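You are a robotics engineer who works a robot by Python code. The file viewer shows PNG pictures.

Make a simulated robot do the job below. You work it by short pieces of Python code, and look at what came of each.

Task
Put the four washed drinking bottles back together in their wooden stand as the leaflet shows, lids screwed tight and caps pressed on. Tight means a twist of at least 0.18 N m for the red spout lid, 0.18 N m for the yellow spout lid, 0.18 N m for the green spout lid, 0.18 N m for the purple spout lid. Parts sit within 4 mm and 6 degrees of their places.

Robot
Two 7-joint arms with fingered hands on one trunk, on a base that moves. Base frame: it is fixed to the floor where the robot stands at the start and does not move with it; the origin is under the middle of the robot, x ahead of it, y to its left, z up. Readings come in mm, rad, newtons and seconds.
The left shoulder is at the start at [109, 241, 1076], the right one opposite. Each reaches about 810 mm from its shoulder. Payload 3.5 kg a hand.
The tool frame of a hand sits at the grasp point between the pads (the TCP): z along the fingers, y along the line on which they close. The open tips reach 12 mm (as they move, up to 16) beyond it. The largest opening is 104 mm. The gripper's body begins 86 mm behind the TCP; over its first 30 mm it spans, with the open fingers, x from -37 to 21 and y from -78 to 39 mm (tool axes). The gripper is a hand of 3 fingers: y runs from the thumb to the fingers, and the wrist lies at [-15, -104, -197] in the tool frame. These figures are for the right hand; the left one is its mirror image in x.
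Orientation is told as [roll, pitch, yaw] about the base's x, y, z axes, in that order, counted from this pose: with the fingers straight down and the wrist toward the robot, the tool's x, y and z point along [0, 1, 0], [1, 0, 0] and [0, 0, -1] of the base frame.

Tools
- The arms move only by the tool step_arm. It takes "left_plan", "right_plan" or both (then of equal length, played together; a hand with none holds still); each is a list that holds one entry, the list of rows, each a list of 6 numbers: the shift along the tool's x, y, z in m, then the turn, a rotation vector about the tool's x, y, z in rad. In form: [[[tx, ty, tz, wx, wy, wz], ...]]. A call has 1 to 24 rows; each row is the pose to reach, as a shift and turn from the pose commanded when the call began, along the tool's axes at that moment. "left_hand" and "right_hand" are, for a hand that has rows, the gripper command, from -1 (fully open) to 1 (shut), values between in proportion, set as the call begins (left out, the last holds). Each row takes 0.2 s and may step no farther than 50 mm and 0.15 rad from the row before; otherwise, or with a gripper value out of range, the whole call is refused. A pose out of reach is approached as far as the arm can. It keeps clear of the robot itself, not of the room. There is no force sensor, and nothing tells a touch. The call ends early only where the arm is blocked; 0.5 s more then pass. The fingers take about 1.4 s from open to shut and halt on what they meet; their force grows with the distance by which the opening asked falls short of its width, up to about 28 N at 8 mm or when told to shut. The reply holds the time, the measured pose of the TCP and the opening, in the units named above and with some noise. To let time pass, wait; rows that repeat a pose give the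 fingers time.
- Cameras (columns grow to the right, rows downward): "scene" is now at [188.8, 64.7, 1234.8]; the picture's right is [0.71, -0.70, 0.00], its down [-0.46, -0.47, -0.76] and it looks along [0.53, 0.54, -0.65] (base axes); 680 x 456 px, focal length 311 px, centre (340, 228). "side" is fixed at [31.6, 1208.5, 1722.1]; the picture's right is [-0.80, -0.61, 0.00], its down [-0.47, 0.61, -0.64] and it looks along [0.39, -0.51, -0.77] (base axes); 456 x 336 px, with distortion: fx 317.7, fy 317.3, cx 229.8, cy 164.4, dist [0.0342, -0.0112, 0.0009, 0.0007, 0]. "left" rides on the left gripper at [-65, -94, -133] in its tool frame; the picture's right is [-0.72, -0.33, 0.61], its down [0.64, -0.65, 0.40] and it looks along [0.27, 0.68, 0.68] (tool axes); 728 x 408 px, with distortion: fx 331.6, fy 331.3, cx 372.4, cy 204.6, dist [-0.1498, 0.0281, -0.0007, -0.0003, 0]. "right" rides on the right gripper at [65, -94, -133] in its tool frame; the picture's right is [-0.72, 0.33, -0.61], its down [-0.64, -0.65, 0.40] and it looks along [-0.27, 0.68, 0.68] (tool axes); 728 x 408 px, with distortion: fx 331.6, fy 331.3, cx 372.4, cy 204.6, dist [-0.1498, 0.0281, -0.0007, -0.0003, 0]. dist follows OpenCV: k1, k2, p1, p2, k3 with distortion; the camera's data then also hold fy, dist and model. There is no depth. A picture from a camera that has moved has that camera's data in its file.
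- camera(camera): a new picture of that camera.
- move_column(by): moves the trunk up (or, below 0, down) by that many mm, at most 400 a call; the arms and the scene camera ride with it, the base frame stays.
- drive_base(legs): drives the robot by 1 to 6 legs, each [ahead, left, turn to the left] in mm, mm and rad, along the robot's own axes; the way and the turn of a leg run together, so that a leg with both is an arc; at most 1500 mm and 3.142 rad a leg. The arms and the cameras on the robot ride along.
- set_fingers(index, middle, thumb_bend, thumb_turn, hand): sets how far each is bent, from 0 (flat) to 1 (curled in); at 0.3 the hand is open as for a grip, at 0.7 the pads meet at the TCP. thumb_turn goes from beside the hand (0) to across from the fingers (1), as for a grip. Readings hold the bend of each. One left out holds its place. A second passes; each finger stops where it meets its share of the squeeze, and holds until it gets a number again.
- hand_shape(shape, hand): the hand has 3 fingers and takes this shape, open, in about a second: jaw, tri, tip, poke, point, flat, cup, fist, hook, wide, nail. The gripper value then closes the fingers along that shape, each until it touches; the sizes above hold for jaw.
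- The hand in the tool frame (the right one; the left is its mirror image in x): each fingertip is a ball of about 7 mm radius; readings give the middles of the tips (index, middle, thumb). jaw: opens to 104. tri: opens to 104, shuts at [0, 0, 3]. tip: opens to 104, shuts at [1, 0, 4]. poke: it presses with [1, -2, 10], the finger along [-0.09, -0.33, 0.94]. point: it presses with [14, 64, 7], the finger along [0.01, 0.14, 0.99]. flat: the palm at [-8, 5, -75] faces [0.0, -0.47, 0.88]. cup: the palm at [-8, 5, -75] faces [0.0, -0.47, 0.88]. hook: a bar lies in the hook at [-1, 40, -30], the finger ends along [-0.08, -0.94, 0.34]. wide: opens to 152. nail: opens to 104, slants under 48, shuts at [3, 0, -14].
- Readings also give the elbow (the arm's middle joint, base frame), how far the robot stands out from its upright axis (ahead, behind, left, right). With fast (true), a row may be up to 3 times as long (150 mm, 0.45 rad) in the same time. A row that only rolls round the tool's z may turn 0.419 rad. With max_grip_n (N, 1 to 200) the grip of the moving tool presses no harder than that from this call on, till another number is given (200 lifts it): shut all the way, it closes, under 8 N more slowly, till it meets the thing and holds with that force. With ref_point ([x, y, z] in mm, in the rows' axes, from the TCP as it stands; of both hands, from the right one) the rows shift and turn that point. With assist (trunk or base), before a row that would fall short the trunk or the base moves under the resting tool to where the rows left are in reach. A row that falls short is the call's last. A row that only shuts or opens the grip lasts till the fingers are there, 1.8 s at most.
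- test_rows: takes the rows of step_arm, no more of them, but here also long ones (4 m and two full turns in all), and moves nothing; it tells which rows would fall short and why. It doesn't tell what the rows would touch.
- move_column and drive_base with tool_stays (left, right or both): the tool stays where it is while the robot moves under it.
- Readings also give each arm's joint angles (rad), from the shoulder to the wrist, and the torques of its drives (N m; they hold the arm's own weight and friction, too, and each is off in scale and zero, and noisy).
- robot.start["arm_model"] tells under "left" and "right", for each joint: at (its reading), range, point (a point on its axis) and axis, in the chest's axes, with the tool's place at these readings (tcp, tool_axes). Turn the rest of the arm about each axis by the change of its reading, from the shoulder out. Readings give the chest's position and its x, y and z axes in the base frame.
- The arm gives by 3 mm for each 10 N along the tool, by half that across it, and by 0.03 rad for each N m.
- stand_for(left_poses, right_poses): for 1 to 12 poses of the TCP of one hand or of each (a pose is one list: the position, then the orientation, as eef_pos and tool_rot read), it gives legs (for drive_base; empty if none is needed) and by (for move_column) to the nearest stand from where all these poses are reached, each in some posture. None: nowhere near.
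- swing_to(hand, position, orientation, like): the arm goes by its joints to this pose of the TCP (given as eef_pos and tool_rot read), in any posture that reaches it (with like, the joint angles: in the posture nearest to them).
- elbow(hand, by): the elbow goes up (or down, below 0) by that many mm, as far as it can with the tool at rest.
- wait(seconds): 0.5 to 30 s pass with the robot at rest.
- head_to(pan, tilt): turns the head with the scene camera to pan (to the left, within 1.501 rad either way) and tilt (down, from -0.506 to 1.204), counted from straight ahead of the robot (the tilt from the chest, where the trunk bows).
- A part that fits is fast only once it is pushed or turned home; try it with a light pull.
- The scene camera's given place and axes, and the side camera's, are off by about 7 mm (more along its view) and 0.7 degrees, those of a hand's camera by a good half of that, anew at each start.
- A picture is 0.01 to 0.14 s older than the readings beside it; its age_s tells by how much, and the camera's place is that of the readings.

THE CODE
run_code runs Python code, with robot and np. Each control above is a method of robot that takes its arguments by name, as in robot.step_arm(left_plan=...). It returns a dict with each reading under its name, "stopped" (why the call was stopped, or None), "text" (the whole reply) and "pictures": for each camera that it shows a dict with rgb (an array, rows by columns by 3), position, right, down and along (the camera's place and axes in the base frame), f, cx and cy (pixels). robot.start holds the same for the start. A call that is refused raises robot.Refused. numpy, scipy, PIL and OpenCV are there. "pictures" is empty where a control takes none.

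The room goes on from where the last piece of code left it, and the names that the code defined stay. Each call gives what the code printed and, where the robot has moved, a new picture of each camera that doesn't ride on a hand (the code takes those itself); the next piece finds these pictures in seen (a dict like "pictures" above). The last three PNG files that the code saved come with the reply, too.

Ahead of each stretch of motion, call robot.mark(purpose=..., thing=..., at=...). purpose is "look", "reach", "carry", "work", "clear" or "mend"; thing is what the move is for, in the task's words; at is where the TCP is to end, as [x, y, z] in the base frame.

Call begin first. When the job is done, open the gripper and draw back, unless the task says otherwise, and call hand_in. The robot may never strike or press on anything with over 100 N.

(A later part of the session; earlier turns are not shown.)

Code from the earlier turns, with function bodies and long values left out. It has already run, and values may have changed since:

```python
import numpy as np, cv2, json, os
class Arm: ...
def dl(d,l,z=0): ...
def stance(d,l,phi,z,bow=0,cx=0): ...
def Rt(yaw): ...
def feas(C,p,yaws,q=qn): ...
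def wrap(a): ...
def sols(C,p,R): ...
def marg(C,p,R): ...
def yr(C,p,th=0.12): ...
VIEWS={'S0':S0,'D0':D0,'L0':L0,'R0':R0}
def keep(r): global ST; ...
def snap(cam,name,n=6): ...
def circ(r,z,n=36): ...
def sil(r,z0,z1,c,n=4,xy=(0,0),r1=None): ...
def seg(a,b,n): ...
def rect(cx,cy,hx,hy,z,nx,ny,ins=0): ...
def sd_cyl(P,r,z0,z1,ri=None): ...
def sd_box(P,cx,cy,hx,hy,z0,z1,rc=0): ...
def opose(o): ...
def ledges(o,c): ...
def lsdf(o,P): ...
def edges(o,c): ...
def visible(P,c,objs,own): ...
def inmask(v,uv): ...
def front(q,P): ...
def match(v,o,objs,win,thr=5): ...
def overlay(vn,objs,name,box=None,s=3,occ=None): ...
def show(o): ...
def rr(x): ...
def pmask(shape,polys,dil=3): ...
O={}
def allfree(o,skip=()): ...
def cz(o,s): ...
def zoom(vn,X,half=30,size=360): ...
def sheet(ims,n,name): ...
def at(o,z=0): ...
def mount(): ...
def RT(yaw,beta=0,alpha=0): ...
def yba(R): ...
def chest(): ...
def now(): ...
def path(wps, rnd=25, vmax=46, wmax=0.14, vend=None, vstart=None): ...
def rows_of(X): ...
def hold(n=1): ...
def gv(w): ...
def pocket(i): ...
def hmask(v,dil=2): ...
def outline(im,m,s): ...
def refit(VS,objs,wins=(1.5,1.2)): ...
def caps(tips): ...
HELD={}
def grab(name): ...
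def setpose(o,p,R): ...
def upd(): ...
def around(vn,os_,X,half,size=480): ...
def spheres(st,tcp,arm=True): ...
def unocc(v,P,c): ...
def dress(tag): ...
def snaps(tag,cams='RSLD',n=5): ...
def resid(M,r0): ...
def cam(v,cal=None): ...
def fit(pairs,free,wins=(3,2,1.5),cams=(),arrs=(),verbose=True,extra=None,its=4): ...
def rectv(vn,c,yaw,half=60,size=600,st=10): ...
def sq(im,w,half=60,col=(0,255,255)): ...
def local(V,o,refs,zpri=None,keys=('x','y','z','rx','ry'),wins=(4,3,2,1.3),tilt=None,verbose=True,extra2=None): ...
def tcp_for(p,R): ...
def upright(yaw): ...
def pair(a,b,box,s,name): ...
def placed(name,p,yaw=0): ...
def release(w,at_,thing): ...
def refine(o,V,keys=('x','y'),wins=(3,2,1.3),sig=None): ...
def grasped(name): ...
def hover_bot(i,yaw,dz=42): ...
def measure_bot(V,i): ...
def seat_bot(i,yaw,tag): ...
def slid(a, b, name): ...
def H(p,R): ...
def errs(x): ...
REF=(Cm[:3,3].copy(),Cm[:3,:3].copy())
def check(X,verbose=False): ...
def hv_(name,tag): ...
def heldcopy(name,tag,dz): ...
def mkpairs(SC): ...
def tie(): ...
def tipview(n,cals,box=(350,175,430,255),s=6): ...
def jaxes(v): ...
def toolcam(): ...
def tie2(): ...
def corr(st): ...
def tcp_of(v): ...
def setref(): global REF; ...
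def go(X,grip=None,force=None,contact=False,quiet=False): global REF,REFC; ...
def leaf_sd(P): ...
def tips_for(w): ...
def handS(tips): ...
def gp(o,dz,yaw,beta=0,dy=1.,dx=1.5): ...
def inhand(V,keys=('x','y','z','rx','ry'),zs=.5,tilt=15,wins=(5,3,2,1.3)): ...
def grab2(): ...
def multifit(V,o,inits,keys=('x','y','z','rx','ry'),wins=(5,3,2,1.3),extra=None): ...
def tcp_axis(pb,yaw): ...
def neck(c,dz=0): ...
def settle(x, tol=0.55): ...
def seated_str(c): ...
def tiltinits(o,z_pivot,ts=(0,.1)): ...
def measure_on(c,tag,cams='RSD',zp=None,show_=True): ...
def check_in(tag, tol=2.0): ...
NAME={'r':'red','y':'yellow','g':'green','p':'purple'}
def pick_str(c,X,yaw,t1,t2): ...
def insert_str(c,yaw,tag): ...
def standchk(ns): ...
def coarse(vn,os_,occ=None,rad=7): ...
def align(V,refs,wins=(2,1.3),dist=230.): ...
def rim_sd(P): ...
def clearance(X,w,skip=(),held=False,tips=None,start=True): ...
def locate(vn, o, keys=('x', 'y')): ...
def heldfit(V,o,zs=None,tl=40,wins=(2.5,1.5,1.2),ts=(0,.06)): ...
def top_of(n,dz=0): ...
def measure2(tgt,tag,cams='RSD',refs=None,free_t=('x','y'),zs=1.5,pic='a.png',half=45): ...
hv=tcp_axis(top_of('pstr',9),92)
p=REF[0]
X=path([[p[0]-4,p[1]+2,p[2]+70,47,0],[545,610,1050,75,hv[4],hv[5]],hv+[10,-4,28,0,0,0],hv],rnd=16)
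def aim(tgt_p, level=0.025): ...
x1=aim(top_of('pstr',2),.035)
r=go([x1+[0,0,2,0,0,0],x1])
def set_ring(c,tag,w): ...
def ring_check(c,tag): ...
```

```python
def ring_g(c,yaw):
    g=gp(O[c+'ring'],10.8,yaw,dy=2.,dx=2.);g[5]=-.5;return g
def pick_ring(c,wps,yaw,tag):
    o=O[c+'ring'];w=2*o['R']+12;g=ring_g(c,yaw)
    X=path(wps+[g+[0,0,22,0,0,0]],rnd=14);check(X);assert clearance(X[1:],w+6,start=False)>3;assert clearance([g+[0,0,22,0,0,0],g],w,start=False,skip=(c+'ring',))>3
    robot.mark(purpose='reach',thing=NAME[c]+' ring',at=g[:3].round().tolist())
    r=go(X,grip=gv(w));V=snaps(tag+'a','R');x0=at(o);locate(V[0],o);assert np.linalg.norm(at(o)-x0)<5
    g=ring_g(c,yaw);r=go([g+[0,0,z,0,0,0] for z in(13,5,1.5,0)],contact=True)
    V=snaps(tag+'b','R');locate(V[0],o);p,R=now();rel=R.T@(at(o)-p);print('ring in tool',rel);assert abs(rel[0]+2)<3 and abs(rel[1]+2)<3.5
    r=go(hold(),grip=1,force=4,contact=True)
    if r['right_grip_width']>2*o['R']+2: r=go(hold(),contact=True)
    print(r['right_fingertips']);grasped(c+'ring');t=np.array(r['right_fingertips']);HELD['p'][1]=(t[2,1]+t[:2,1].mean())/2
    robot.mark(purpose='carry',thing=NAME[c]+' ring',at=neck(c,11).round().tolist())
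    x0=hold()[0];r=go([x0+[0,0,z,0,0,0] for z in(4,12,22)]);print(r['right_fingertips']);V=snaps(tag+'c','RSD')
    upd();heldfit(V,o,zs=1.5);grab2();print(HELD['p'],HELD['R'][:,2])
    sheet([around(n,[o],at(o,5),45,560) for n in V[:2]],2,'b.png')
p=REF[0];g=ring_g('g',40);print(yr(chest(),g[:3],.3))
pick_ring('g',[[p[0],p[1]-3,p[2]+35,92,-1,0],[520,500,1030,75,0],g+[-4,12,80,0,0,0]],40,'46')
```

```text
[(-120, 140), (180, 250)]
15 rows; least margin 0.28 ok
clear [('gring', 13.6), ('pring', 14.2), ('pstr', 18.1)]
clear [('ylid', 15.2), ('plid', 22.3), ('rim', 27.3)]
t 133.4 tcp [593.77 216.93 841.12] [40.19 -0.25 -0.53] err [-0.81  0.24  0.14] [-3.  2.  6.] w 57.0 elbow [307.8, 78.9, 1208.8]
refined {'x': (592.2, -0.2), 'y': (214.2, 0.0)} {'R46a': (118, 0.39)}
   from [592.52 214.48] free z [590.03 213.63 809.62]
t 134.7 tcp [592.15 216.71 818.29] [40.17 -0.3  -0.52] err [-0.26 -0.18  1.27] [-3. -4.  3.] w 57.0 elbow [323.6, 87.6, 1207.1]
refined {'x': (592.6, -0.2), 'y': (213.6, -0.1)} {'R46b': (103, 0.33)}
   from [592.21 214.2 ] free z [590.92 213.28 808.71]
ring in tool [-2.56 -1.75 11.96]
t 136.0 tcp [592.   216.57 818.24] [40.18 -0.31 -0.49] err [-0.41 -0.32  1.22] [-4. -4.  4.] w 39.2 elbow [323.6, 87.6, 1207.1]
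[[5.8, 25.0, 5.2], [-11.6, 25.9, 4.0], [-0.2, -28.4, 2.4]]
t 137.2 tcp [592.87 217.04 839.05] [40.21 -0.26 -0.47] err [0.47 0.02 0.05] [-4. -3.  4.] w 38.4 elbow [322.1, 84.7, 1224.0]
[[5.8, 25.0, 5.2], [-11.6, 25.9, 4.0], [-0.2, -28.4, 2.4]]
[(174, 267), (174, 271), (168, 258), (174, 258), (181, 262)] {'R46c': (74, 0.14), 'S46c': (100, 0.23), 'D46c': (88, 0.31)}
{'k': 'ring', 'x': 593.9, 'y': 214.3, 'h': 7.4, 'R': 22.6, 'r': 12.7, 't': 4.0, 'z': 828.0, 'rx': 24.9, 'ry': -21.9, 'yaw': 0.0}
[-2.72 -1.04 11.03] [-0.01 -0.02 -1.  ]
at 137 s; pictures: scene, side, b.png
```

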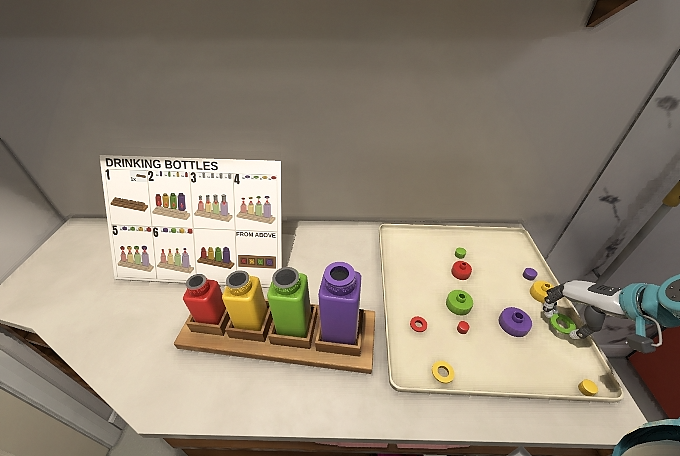

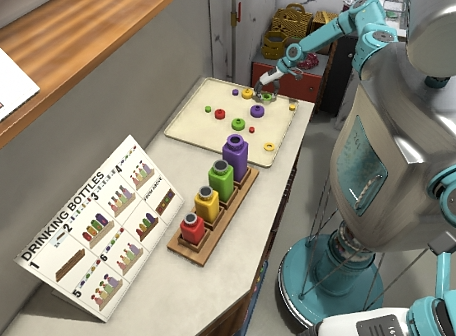

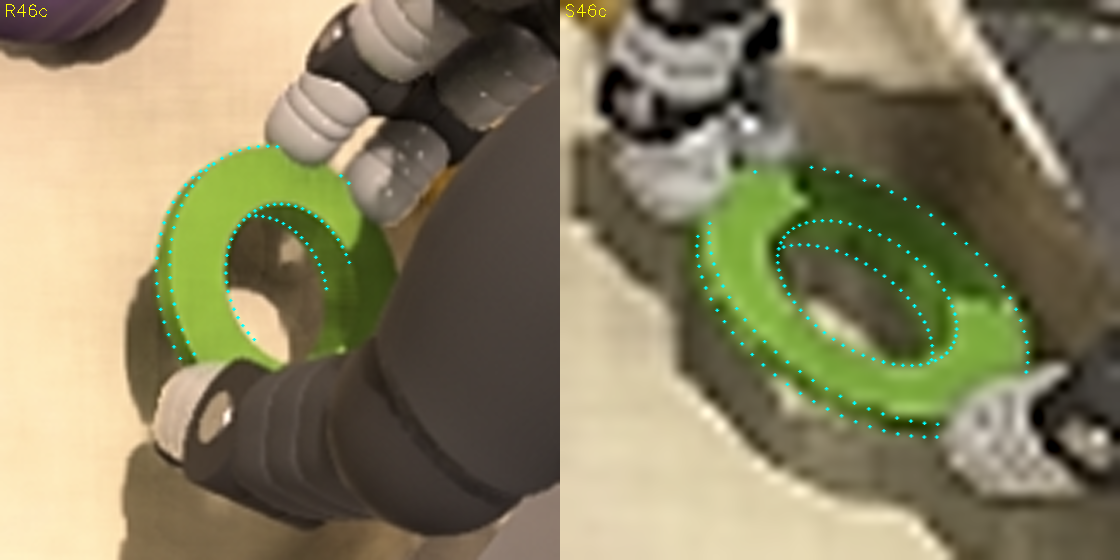

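```python
def measure2(tgt,tag,cams='RSD',refs=None,free_t=('x','y'),zs=1.5,pic='a.png',half=45):
    V=snaps(tag,cams);o=O[HELD['name']];upd();b=O[tgt];occ=list(O.values())
    refs=refs or [x for n,x in O.items() if x is not o and (n=='stand' or at(x)[2]>820)]
    arrs=align(V,refs,dist=190.)
    x0=at(b)
    if free_t: M,r0,sd=fit([(n,x,occ) for n in V for x in refs],[(b,k) for k in free_t],wins=(1.5,1.2),arrs=arrs,verbose=False,its=3);print('target moved',at(b)-x0)
    v=VIEWS[V[0]];qa=cam(v);ow=v.pop('own');qb=cam(v);v['own']=ow;Hc=lambda q:H(q['position'],np.array([q['right'],q['down'],q['along']]).T);Dm=Hc(qa)@np.linalg.inv(Hc(qb))
    D2=Dm@np.linalg.inv(HELD.get('Dm',np.eye(4)));HELD['Dm']=Dm
    p0,R0_=opose(o);setpose(o,D2[:3,:3]@p0+D2[:3,3],D2[:3,:3]@R0_);p1=at(o)
    heldfit(V,o,zs=zs,ts=(0,.04));print('hand off',p1-p0,'slip',at(o)-p1,'OFF',at(o)-top_of(tgt),'tilt',round(o['rx']),round(o['ry']));grab2()
    sheet([around(n,[o,b],top_of(tgt,8),half,560) for n in V],3 if len(V)==3 else 2,pic);return V
def bring_ring(c,wps,yaw,tag,cams='RSD'):
    hv=tcp_axis(top_of(c+'str',8),yaw);wps=[list(w)+([hv[4],hv[5]] if len(w)==4 else []) for w in wps]
    X=path(wps+[hv+[4,-2,26,0,0,0],hv],rnd=14);check(X);assert clearance(X[1:],2*O[c+'ring']['R']-4,held=True,start=False)>4
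    r=go(X);V=measure2(c+'str',tag+'a',cams);o=O[c+'ring'];assert np.hypot(o['rx'],o['ry'])<120
    x1=aim(top_of(c+'str',2.2),.04);r=go([x1+[0,0,1.5,0,0,0],x1]);V=measure2(c+'str',tag+'b',cams);print('strainer off neck',at(O[c+'str'])[:2]-neck(c)[:2])
p=REF[0]
bring_ring('g',[[p[0],p[1]+4,p[2]+70,42,0],[560,560,1045,75],[490,720,1045,90]],92,'47')
```

```text
17 rows; least margin 0.45 ok
clear [('gstr', 6.2), ('gbot', 9.2), ('pring', 16.3)]
t 141.0 tcp [ 418.71  746.74 1009.  ] [92.07 -0.26  1.12] err [-1.42  0.89  0.05] [ 4. -1. -2.] w 37.9 elbow [493.7, 374.3, 1183.5]
{'R47a': (469, 0.2), 'S47a': (700, 0.19), 'D47a': (497, 0.21)}
{'R47a': [0.2, 1.0, -0.4, 2.4, -1.6, 0.6]}
target moved [-0.48  0.3   0.  ]
[(165, 250), (169, 252), (165, 253), (160, 247), (164, 248)] {'R47a': (83, 0.18), 'S47a': (104, 0.28), 'D47a': (65, 0.29)}
{'k': 'ring', 'x': 421.8, 'y': 744.2, 'h': 7.4, 'R': 22.6, 'r': 12.7, 't': 4.0, 'z': 997.6, 'rx': 25.3, 'ry': 22.5, 'yaw': 52.0}
hand off [ 0.16 -0.64 -0.06] slip [ 0.09 -0.78 -0.35] OFF [-3.21 -0.87  6.73] tilt 25 23
t 141.9 tcp [ 421.59  747.28 1004.81] [92.18 -0.2   1.07] err [-0.36 -0.37  0.34] [ 5.  1. -0.] w 38.2 elbow [487.5, 371.3, 1183.0]
{'R47b': (478, 0.2), 'S47b': (686, 0.19), 'D47b': (493, 0.2)}
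{'R47b': [-0.4, 0.4, 0.3, 1.5, -1.1, -0.2]}
target moved [0.13 0.47 0.  ]
[(163, 242), (164, 240), (164, 243), (159, 242), (162, 242)] {'R47b': (84, 0.2), 'S47b': (95, 0.18), 'D47b': (64, 0.39)}
{'k': 'ring', 'x': 424.2, 'y': 745.3, 'h': 7.4, 'R': 22.6, 'r': 12.7, 't': 4.0, 'z': 992.5, 'rx': 23.4, 'ry': 27.0, 'yaw': 52.0}
hand off [-0.45  0.46 -0.59] slip [ 0.04  0.12 -0.33] OFF [-0.88 -0.2   1.62] tilt 23 27
strainer off neck [-0.35  0.77]
at 142 s; pictures: scene, side, a.png
```

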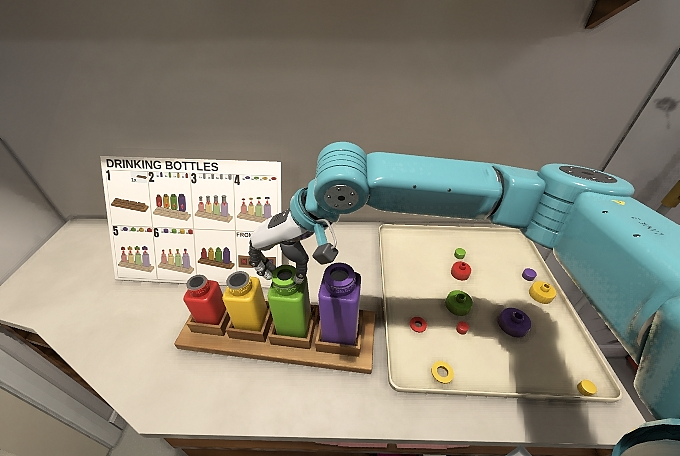

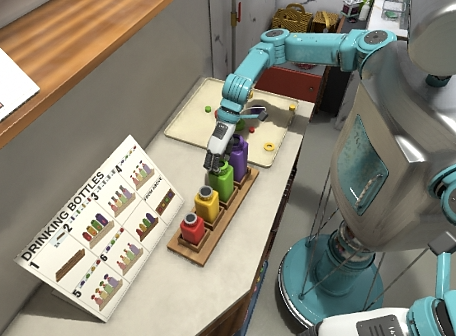

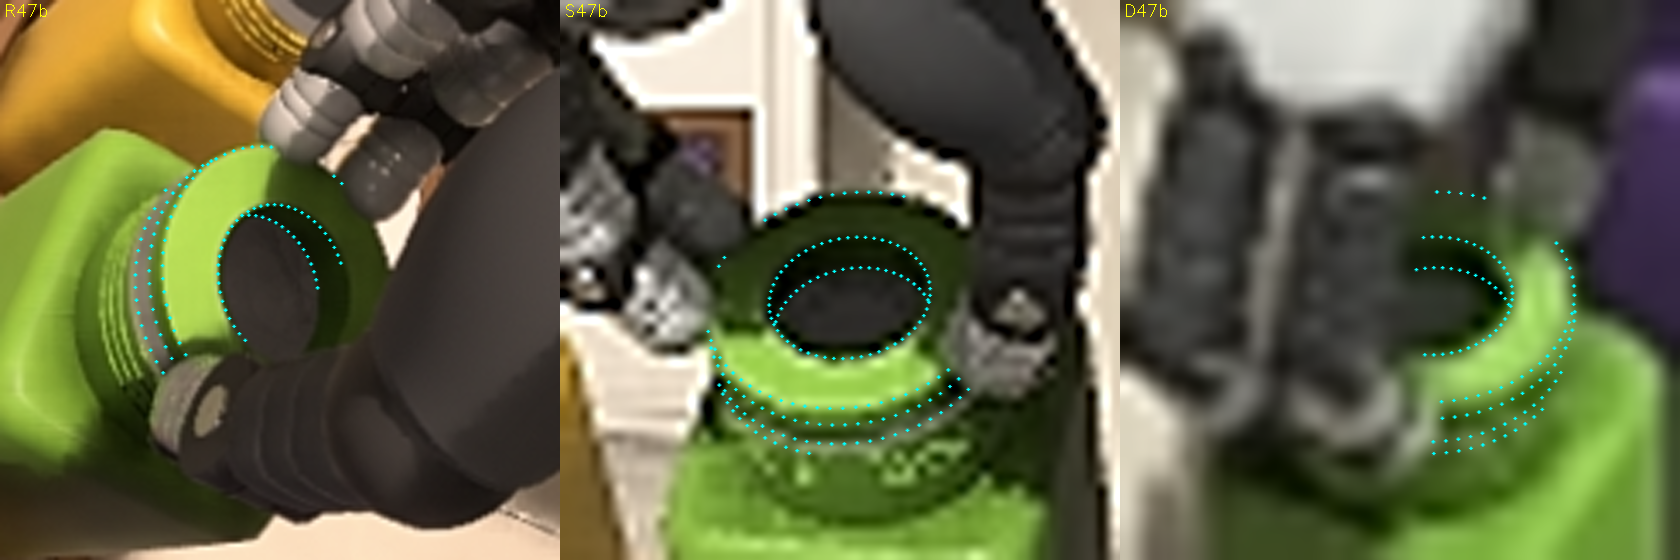

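```python
def set_ring(c,tag,w):
    o=O[c+'ring'];tp=top_of(c+'str');tp[:2]=.5*(tp[:2]+neck(c)[:2]);off=at(o)-tp;x0=hold()[0];e=now()[0]-REF[0]
    d=np.r_[(-off+.5*e)[:2],0,0,0,0];dz=off[2]-e[2]+3.6+.3;print('d',d[:2],'dz',dz)
    r=go([x0+d-[0,0,z,0,0,0] for z in(dz*.2,dz*.6,dz)],contact=True);print(r['right_fingertips'])
    r=release(w,REF[0]+[0,0,40],NAME[c]+' ring');placed(c+'ring',top_of(c+'str',-3.8));ring_check(c,tag)
    assert at(o)[2]-top_of(c+'str')[2]<-2.5 and np.hypot(o['rx'],o['ry'])<50
set_ring('g','48',61);os.replace('b.png','c.png')
p=REF[0];g=ring_g('y',108);print(yr(chest(),g[:3],.2))
pick_ring('y',[[p[0],p[1],p[2]+52,93,0,0],[470,600,1060,105,0],[445,480,990,110,0],g+[0,4,80,0,0,0]],108,'49')
```

```text
d [ 0.87 -0.37] dz 5.180785288116135
t 142.7 tcp [ 422.43  747.71 1000.5 ] [92.12 -0.22  1.04] err [-0.41  0.43  1.19] [ 6.  0. -1.] w 38.1 elbow [489.2, 371.3, 1179.8]
[[6.4, 23.6, 3.9], [-10.9, 25.5, 4.0], [-0.2, -28.4, 2.4]]
t 144.1 tcp [423.62 747.1  999.68] [92.1  -0.2   1.03] err [ 0.77 -0.18  0.37] [ 6.  1. -1.] w 58.9 elbow [489.2, 371.3, 1179.8]
{'R48': (454, 0.2), 'S48': (666, 0.18), 'D48': (503, 0.2)}
{'R48': [-1.2, 0.3, -0.3, 2.5, -1.7, -0.6]}
[(231, 307), (229, 306), (224, 314), (219, 294), (225, 295)] {'R48': (101, 0.23), 'S48': (126, 0.16), 'D48': (80, 0.2)}
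{'k': 'ring', 'x': 425.8, 'y': 745.3, 'h': 7.4, 'R': 22.6, 'r': 12.7, 't': 4.0, 'z': 988.2, 'rx': 16.7, 'ry': 11.9, 'yaw': 0.0}
RING off strainer [ 0.65 -0.19 -2.69] off neck [0.3  0.58 0.31] tilt 17 12
[(-120, -80), (-50, -20), (40, 250)]
13 rows; least margin 0.28 ok
clear [('yring', 13.6), ('pring', 16.6), ('pstr', 18.6)]
clear [('rim', 17.0), ('rring', 66.3), ('stand', 67.9)]
t 147.1 tcp [427.29 443.5  839.5 ] [107.91   0.08  -0.22] err [-1.45 -0.57 -0.38] [-5.  3.  2.] w 51.5 elbow [415.9, 151.1, 1229.6]
refined {'x': (429.2, -0.2), 'y': (442.8, -0.0)} {'R49a': (113, 0.35)}
   from [430.06 442.67] free z [428.86 440.55 809.68]
t 148.3 tcp [426.64 443.89 817.44] [107.96   0.    -0.26] err [-0.08 -0.11  0.34] [-4. -1. -0.] w 51.5 elbow [417.9, 158.3, 1213.6]
refined {'x': (429.6, 0.2), 'y': (442.6, 0.0)} {'R49b': (100, 0.28)}
   from [429.2  442.78] free z [429.33 440.97 808.62]
ring in tool [-2.44 -2.2  11.11]
t 149.6 tcp [426.71 443.86 817.44] [107.94  -0.01  -0.25] err [-0.01 -0.14  0.34] [-4. -1. -1.] w 35.3 elbow [417.9, 158.3, 1213.6]
[[5.9, 23.5, 3.5], [-10.7, 23.9, 3.8], [0.0, -26.1, 3.1]]
t 150.7 tcp [427.18 443.37 839.3 ] [107.96   0.11  -0.3 ] err [ 0.5  -0.68  0.17] [-4.  1. -1.] w 33.9 elbow [414.3, 153.0, 1228.5]
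[[5.9, 23.5, 3.5], [-10.7, 23.9, 3.8], [0.0, -26.1, 3.1]]
[(121, 182), (127, 180), (134, 183), (109, 170), (108, 165)] {'R49c': (74, 0.23), 'S49c': (86, 0.2), 'D49c': (23, 0.18)}
{'k': 'ring', 'x': 430.0, 'y': 442.6, 'h': 7.4, 'R': 20.1, 'r': 10.2, 't': 4.0, 'z': 828.7, 'rx': -39.7, 'ry': 2.5, 'yaw': 0.0}
[-2.5  -1.69 10.58] [-0.01  0.04 -1.  ]
at 151 s; pictures: scene, side, c.png, b.png
```

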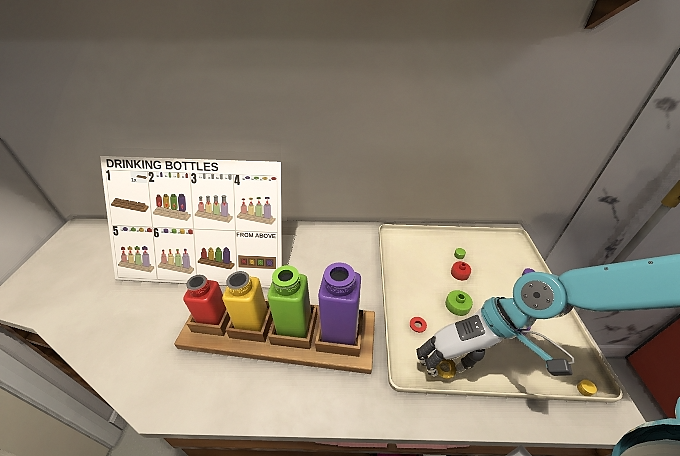

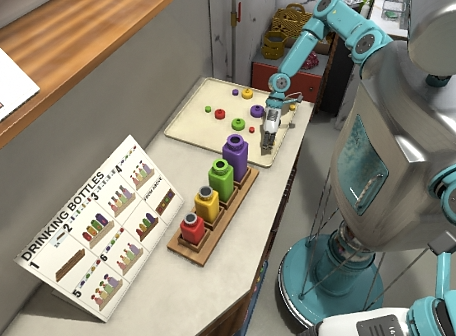

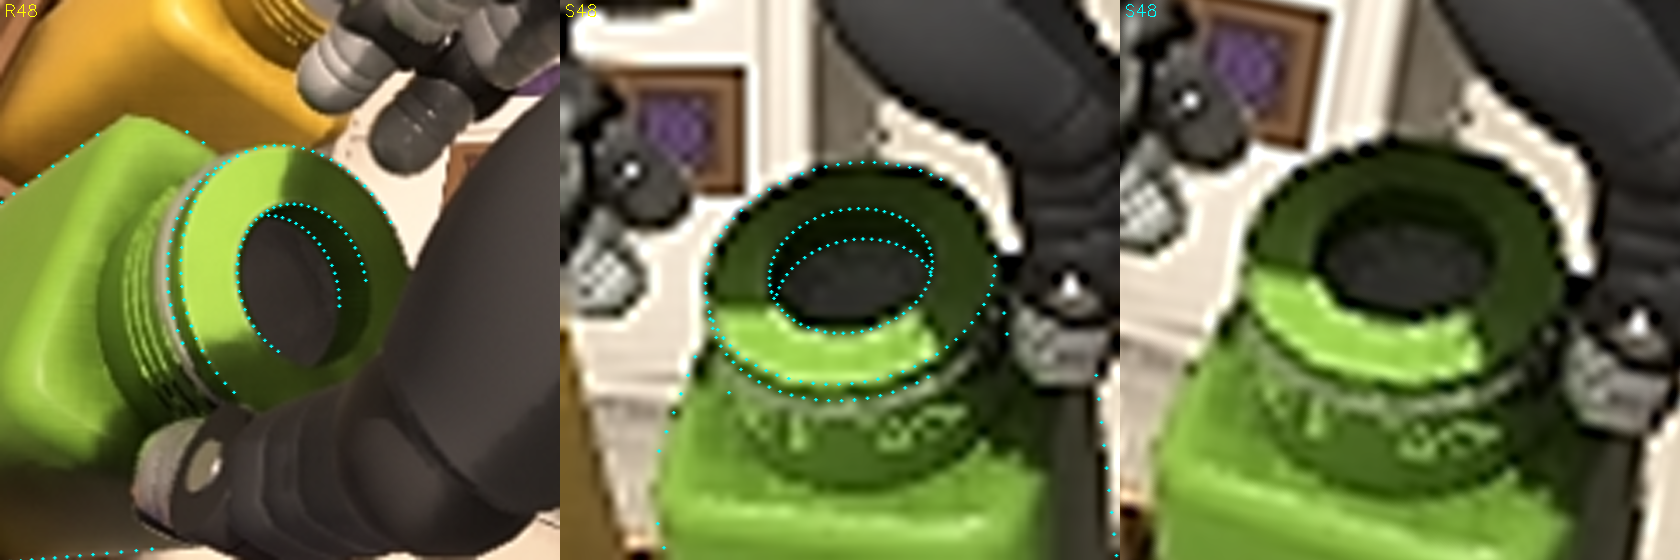

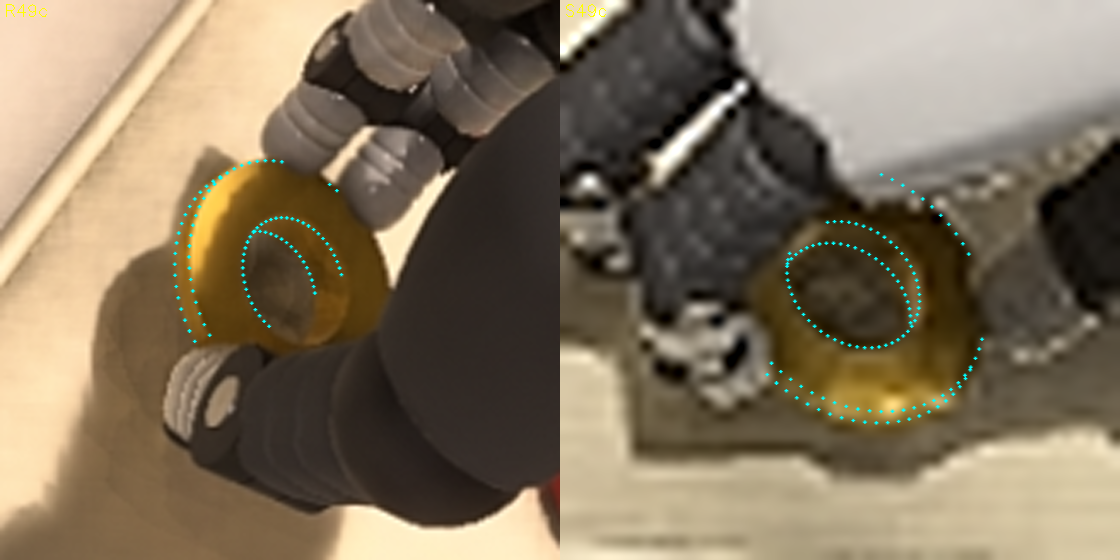

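```python
p=REF[0]
bring_ring('y',[[p[0]+6,p[1]+2,p[2]+80,108,0],[490,580,1045,104],[465,790,1040,100]],100,'50')
```

```text
15 rows; least margin 0.31 ok
clear [('ystr', 6.1), ('ybot', 9.1), ('pring', 13.1)]
t 154.2 tcp [405.3  836.01 987.79] [100.23  -0.75  -2.38] err [ 0.78  0.51 -0.79] [-1. -4.  1.] w 33.8 elbow [468.1, 446.1, 1158.8]
{'R50a': (250, 0.24), 'S50a': (776, 0.19), 'D50a': (499, 0.21)}
{'R50a': [-0.4, -0.2, -0.8, 1.9, -2.6, -0.3]}
target moved [-0.35 -0.32  0.  ]
[(155, 239), (156, 247), (157, 248), (155, 238), (160, 230)] {'R50a': (78, 0.17), 'S50a': (97, 0.28), 'D50a': (55, 0.28)}
{'k': 'ring', 'x': 407.2, 'y': 834.8, 'h': 7.4, 'R': 20.1, 'r': 10.2, 't': 4.0, 'z': 977.5, 'rx': 29.4, 'ry': 5.6, 'yaw': -7.6}
hand off [-1.26 -0.78  0.01] slip [0.3  0.32 0.36] OFF [-1.79  0.25  6.56] tilt 29 6
t 154.9 tcp [408.16 836.26 984.37] [100.25  -0.56  -2.38] err [1.01 0.51 0.92] [-1. -1.  2.] w 35.3 elbow [470.4, 450.3, 1156.9]
{'R50b': (278, 0.21), 'S50b': (775, 0.19), 'D50b': (509, 0.21)}
{'R50b': [-1.5, 0.0, -0.4, 2.4, -0.7, -1.8]}
target moved [0.28 0.42 0.  ]
[(154, 236), (157, 236), (153, 234), (150, 240), (157, 236)] {'R50b': (82, 0.2), 'S50b': (97, 0.26), 'D50b': (57, 0.29)}
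{'k': 'ring', 'x': 409.8, 'y': 834.4, 'h': 7.4, 'R': 20.1, 'r': 10.2, 't': 4.0, 'z': 973.7, 'rx': 48.8, 'ry': 14.0, 'yaw': -7.5}
hand off [-0.04  0.09 -0.56] slip [-0.12 -0.78  0.12] OFF [ 0.6  -0.61  2.69] tilt 49 14
strainer off neck [-0.07  0.09]
at 155 s; pictures: scene, side, a.png
```

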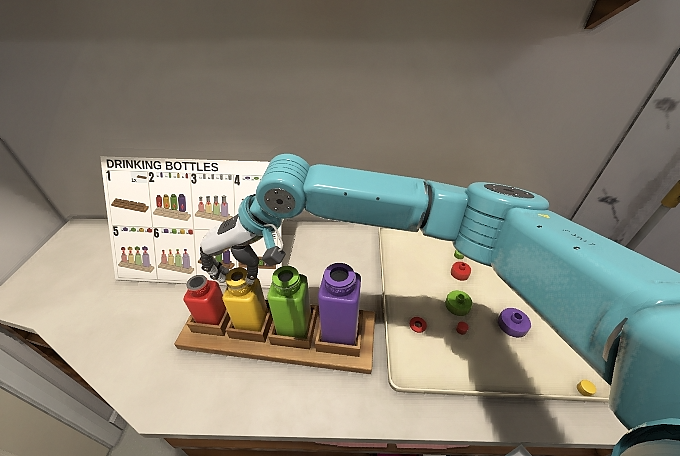

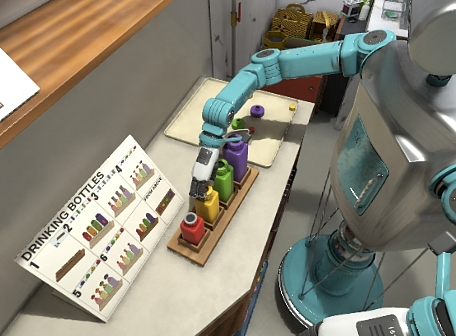

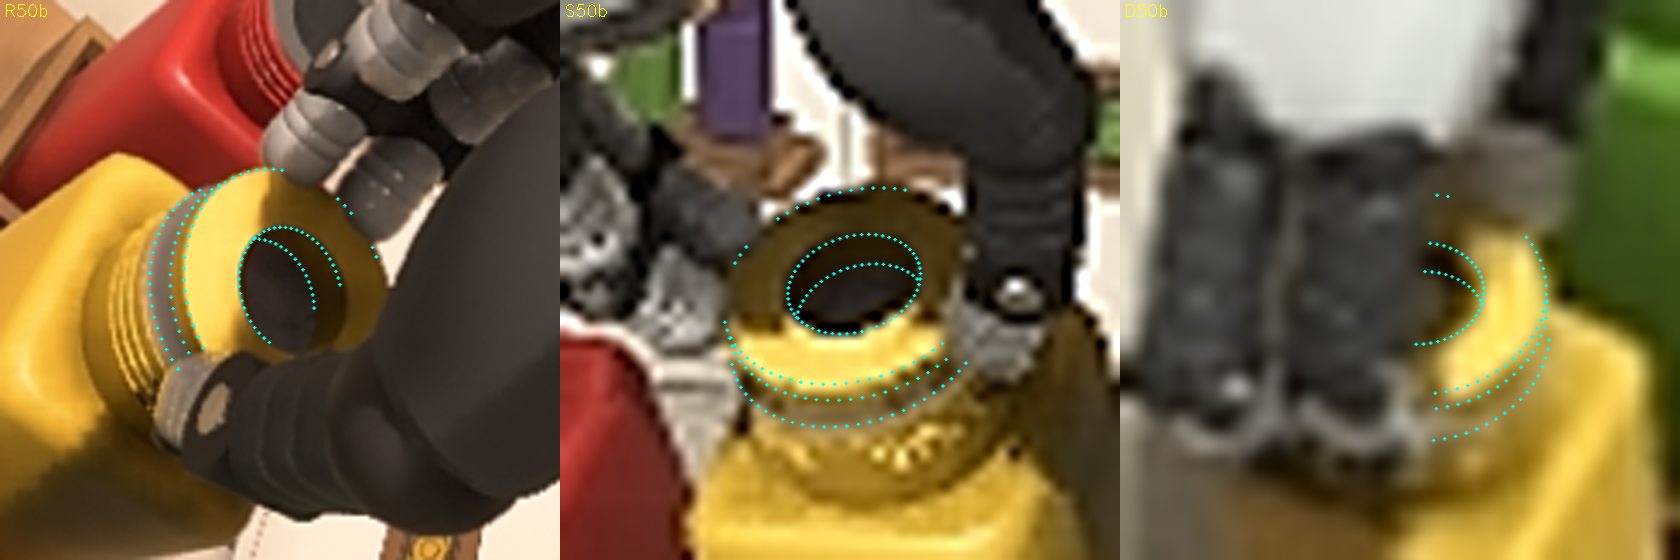

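```python
def set_ring(c,tag,w):
    o=O[c+'ring'];tp=top_of(c+'str');tp[:2]=.5*(tp[:2]+neck(c)[:2]);off=at(o)-tp;x0=hold()[0];e=now()[0]-REF[0]
    d=np.r_[(-off+.5*e)[:2],0,0,0,0];dz=off[2]-e[2]+3.3;print('d',d[:2],'dz',dz)
    r=go([x0+d-[0,0,z,0,0,0] for z in(dz*.2,dz*.6,dz)],contact=True);print(r['right_fingertips'])
    r=release(w,REF[0]+[0,0,40],NAME[c]+' ring');placed(c+'ring',top_of(c+'str',-3.3));ring_check(c,tag)
    assert at(o)[2]-top_of(c+'str')[2]<-2. and np.hypot(o['rx'],o['ry'])<50
set_ring('y','51',56);os.replace('b.png','c.png')
p=REF[0];g=ring_g('r',95);print(yr(chest(),g[:3],.2))
pick_ring('r',[[p[0],p[1],p[2]+52,100,0,0],[490,760,1045,98,0],[530,570,1000,95,0],g+[2,8,80,0,0,0]],95,'52')
```

```text
d [-0.06  0.81] dz 5.071046755937277
t 155.8 tcp [407.22 835.88 980.57] [100.3   -0.66  -2.49] err [ 0.11 -0.68  2.19] [ 1. -2.  3.] w 32.9 elbow [464.6, 450.6, 1156.9]
[[4.9, 22.0, 3.1], [-10.4, 22.1, 3.8], [0.6, -25.4, 2.9]]
t 157.1 tcp [407.18 836.36 978.97] [100.3   -0.76  -2.41] err [ 0.07 -0.2   0.58] [-0. -4.  3.] w 55.2 elbow [467.6, 449.7, 1153.7]
{'R51': (237, 0.2), 'S51': (740, 0.19), 'D51': (485, 0.21)}
{'R51': [-1.2, 0.4, 0.0, 2.0, -1.0, 0.1]}
[(184, 270), (187, 283), (184, 270), (181, 272), (184, 271)] {'R51': (100, 0.26), 'S51': (120, 0.27), 'D51': (63, 0.26)}
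{'k': 'ring', 'x': 410.0, 'y': 834.5, 'h': 7.4, 'R': 20.1, 'r': 10.2, 't': 4.0, 'z': 969.1, 'rx': 22.0, 'ry': 22.8, 'yaw': 0.0}
RING off strainer [ 0.8  -0.5  -1.93] off neck [ 0.73 -0.41  1.07] tilt 22 23
Traceback (most recent call last):
  File "code82", line 8, in <module>
    set_ring('y','51',56);os.replace('b.png','c.png')
    ~~~~~~~~^^^^^^^^^^^^^
  File "code82", line 7, in set_ring
    assert at(o)[2]-top_of(c+'str')[2]<-2. and np.hypot(o['rx'],o['ry'])<50
           ^^^^^^^^^^^^^^^^^^^^^^^^^^^^^^^^^^^^^^^^^^^^^^^^^^^^^^^^^^^^^^^^
AssertionError
at 157 s; pictures: scene, side, b.png
```

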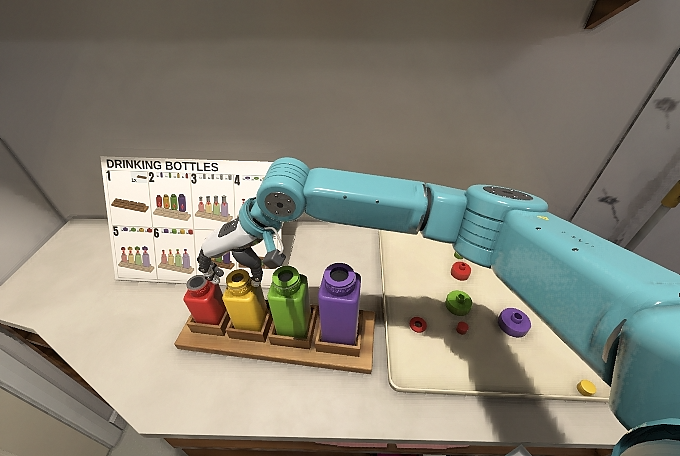

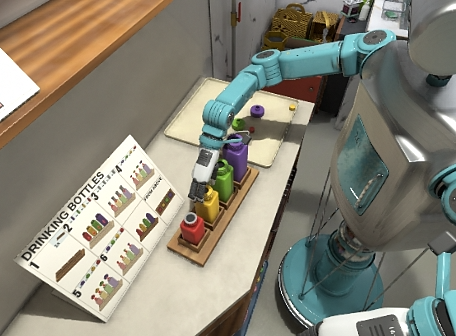

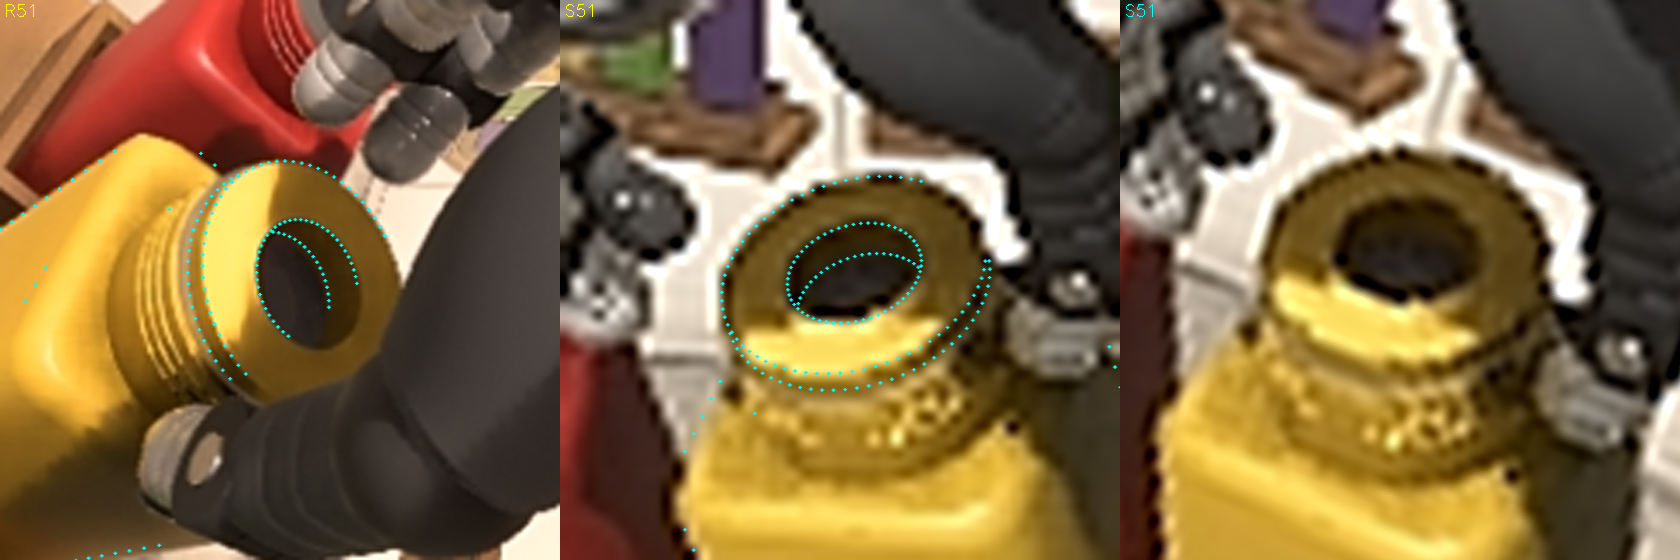

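```python
import inspect
import types
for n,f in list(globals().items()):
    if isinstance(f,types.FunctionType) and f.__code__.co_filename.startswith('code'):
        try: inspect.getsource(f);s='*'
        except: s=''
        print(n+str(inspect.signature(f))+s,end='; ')
print()
p=REF[0];g=ring_g('r',95)
X=path([[p[0],p[1],p[2]+52,100,0,0],[490,760,1045,98,0],[530,570,1000,95,0],g+[2,8,80,0,0,0],g+[0,0,22,0,0,0]],rnd=14);print(np.round(X,1));check(X);print(clearance(X[1:],53,start=False))
```

```text
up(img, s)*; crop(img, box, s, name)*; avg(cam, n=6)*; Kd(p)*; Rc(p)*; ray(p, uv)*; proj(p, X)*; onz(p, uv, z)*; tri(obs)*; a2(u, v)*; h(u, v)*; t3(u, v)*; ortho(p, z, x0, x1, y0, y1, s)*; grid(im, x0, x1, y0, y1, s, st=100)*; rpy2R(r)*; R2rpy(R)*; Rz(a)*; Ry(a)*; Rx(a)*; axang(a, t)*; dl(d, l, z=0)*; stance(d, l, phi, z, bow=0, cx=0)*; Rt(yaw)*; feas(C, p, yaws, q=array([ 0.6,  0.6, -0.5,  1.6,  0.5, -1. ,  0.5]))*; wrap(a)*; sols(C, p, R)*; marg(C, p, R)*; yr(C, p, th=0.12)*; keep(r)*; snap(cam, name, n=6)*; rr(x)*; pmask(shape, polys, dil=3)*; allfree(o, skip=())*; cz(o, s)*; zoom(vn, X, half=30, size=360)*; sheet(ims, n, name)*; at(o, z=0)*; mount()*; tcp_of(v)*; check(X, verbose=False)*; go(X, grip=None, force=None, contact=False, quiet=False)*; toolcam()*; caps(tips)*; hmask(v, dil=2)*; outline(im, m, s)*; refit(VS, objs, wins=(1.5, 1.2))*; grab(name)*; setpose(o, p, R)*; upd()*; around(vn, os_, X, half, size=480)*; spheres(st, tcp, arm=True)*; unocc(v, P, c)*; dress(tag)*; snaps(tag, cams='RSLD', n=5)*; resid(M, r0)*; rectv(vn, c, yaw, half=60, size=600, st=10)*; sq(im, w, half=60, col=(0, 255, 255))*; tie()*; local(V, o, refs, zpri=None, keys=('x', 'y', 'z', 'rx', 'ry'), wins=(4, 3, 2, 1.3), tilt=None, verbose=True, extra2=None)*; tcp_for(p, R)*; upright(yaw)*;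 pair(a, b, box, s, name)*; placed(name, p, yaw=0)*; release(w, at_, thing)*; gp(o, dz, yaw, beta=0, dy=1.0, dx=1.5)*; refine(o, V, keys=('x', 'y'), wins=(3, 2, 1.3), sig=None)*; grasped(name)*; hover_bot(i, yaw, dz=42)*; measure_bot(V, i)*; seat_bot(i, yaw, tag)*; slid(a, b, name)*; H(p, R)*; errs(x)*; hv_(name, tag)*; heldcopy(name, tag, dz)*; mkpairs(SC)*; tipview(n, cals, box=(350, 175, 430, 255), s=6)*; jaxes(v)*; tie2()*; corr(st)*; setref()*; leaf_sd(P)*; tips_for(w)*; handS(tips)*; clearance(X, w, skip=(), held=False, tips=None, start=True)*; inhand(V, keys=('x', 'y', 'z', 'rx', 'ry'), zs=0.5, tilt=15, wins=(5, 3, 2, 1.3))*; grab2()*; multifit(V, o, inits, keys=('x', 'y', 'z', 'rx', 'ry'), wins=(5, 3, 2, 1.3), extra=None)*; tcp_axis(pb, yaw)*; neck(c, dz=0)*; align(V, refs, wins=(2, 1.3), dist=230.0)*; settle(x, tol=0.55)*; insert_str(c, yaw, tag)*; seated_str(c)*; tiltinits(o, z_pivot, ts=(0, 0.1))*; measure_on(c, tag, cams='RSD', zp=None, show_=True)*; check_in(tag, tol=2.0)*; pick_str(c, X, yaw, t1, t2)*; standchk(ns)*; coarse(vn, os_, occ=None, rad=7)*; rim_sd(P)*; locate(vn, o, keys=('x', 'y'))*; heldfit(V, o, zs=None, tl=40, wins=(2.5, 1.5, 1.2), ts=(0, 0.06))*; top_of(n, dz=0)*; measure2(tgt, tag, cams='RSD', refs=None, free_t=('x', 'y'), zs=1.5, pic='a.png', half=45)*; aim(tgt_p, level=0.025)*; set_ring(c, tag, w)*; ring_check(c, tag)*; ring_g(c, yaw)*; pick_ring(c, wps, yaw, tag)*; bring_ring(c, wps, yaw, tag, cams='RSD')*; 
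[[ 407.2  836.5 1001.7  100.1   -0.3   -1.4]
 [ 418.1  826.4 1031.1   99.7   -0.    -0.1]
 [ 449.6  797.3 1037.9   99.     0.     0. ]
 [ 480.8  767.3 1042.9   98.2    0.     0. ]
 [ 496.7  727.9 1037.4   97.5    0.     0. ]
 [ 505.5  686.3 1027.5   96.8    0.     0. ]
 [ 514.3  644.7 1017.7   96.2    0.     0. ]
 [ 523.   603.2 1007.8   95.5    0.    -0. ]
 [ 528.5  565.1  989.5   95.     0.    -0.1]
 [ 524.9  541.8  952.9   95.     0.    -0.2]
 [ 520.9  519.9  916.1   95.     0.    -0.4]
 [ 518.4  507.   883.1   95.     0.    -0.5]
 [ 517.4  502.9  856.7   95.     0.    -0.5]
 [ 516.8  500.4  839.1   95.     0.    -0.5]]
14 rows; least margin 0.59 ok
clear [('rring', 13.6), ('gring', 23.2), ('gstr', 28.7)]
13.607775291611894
at 157 s; pictures: scene, side
```

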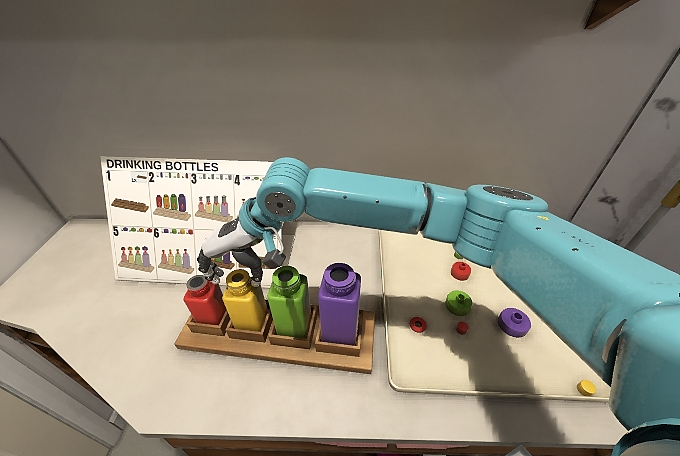

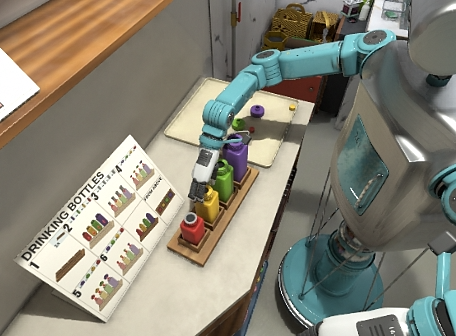

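```python
p=REF[0];g=ring_g('r',95)
pick_ring('r',[[p[0],p[1],p[2]+52,100,0,0],[490,760,1045,98,0],[530,570,1000,95,0],g+[2,8,80,0,0,0]],95,'52')
```

```text
14 rows; least margin 0.59 ok
clear [('rring', 13.6), ('gring', 23.2), ('gstr', 28.7)]
clear [('rim', 23.4), ('stand', 30.4), ('rcap', 31.5)]
t 160.4 tcp [519.09 500.52 839.85] [95.03 -0.42 -0.31] err [ 1.06  0.07 -0.65] [-3. -5.  3.] w 47.3 elbow [433.1, 184.2, 1188.0]
refined {'x': (520.3, -0.1), 'y': (498.8, -0.2)} {'R52a': (116, 0.3)}
   from [519.01 498.61] free z [519.5  496.95 809.43]
t 161.4 tcp [517.79 499.83 817.99] [94.99  0.23 -0.25] err [-0.41 -0.74  0.89] [-5.  4.  0.] w 47.3 elbow [437.9, 193.6, 1175.8]
refined {'x': (519.2, 0.2), 'y': (498.4, -0.0)} {'R52b': (109, 0.3)}
   from [520.3  498.82] free z [518.29 496.43 809.26]
ring in tool [-1.29 -1.62 11.65]
t 162.7 tcp [517.84 499.66 818.06] [94.99  0.2  -0.21] err [-0.36 -0.91  0.96] [-5.  3.  0.] w 31.7 elbow [437.9, 193.6, 1175.8]
[[6.1, 22.4, 4.9], [-11.2, 22.7, 4.2], [-1.1, -23.9, 3.6]]
t 163.8 tcp [517.12 500.2  839.17] [95.03  0.23 -0.22] err [-1.02 -0.44  0.05] [-5.  4.  0.] w 29.5 elbow [434.7, 186.5, 1187.9]
[[6.1, 22.4, 4.9], [-11.2, 22.7, 4.2], [-1.1, -23.9, 3.6]]
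[(141, 212), (139, 219), (141, 214), (143, 195), (136, 202)] {'R52c': (71, 0.2), 'S52c': (110, 0.24), 'D52c': (14, 0.18)}
{'k': 'ring', 'x': 517.9, 'y': 499.4, 'h': 7.4, 'R': 17.6, 'r': 7.7, 't': 4.0, 'z': 828.9, 'rx': -2.5, 'ry': -23.4, 'yaw': 0.0}
[-0.77 -0.9  10.22] [ 0.03  0.01 -1.  ]
at 164 s; pictures: scene, side, b.png
```

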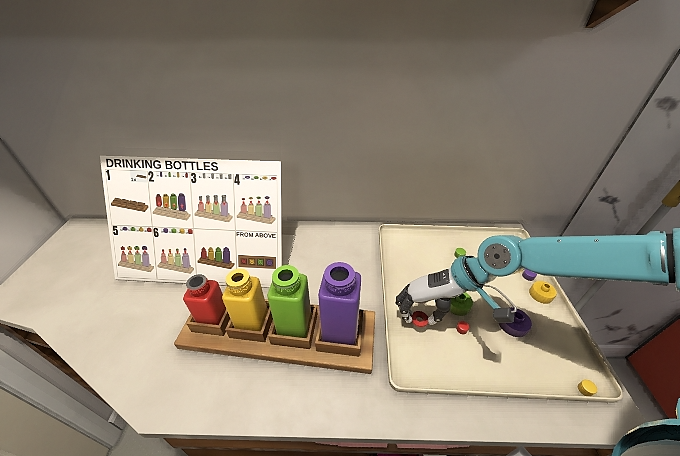

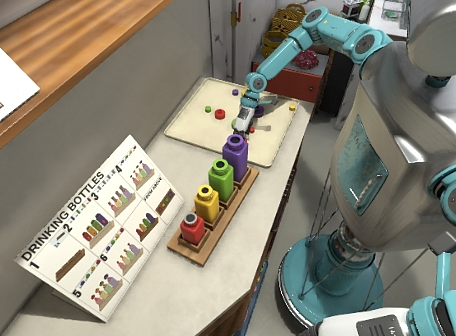

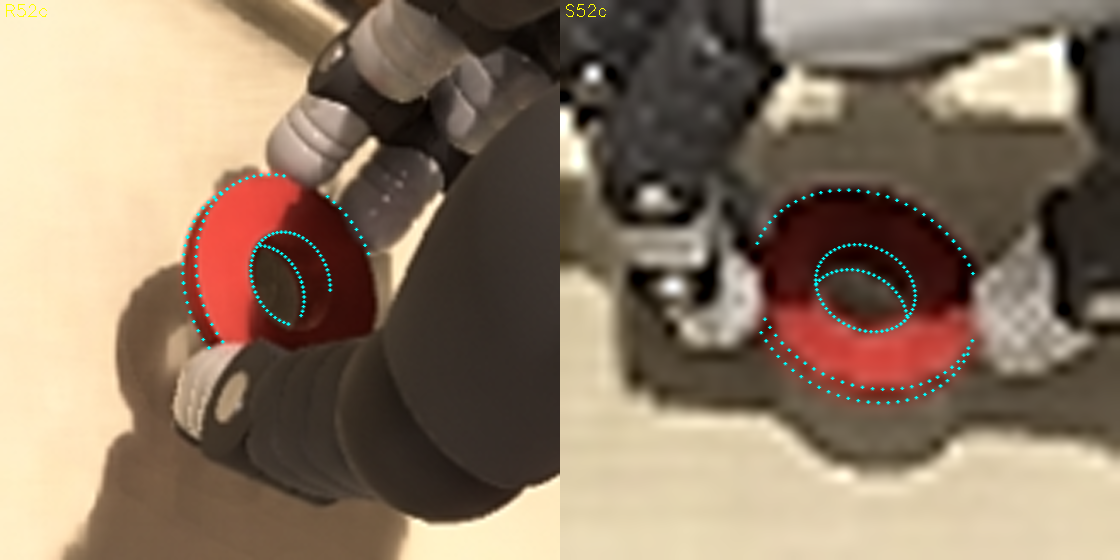

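```python
bring_ring('r',[[520,520,900,95,0],[535,610,1000,97],[495,790,1035,101],[425,895,1020,103]],103,'53',cams='RSDL')
```

```text
15 rows; least margin 0.57 ok
clear [('rstr', 6.1), ('rbot', 9.1), ('ystr', 13.5)]
t 167.3 tcp [391.42 919.   969.45] [102.98   1.83  -0.37] err [-0.48  0.14  1.18] [-2.  1. -3.] w 31.6 elbow [421.7, 543.8, 1168.7]
{'R53a': (164, 0.23), 'S53a': (872, 0.18), 'D53a': (585, 0.23), 'L53a': (242, 0.23)}
{'R53a': [-1.1, 0.1, -0.4, 1.7, -2.0, -0.6]}
target moved [-0.18 -0.06  0.  ]
[(265, 378), (274, 387), (265, 379), (253, 375), (266, 380)] {'R53a': (102, 0.26), 'S53a': (104, 0.15), 'D53a': (73, 0.24), 'L53a': (108, 0.26)}
{'k': 'ring', 'x': 391.3, 'y': 918.0, 'h': 7.4, 'R': 17.6, 'r': 7.7, 't': 4.0, 'z': 957.8, 'rx': -3.7, 'ry': 36.9, 'yaw': 8.1}
hand off [-1.14 -0.9  -0.37] slip [ 0.4   0.65 -0.99] OFF [-2.92 -0.26  6.14] tilt -4 37
t 168.1 tcp [394.58 919.31 966.53] [103.01   1.66  -0.5 ] err [0.23 0.07 1.01] [ 0. -1. -2.] w 31.6 elbow [420.2, 539.1, 1162.0]
{'R53b': (160, 0.29), 'S53b': (882, 0.18), 'D53b': (592, 0.22), 'L53b': (234, 0.23)}
{'R53b': [-0.8, -1.1, -0.5, 1.3, -2.8, 0.4]}
target moved [ 0.15 -0.06  0.  ]
[(262, 384), (265, 385), (262, 379), (256, 382), (259, 382)] {'R53b': (95, 0.17), 'S53b': (106, 0.22), 'D53b': (72, 0.24), 'L53b': (112, 0.23)}
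{'k': 'ring', 'x': 393.6, 'y': 919.1, 'h': 7.4, 'R': 17.6, 'r': 7.7, 't': 4.0, 'z': 955.1, 'rx': -1.5, 'ry': 54.6, 'yaw': 8.1}
hand off [-0.82  0.59  0.45] slip [-0.06  0.13 -0.27] OFF [-0.76  0.86  3.4 ] tilt -2 55
strainer off neck [-0.03 -0.11]
at 168 s; pictures: scene, side, a.png
```

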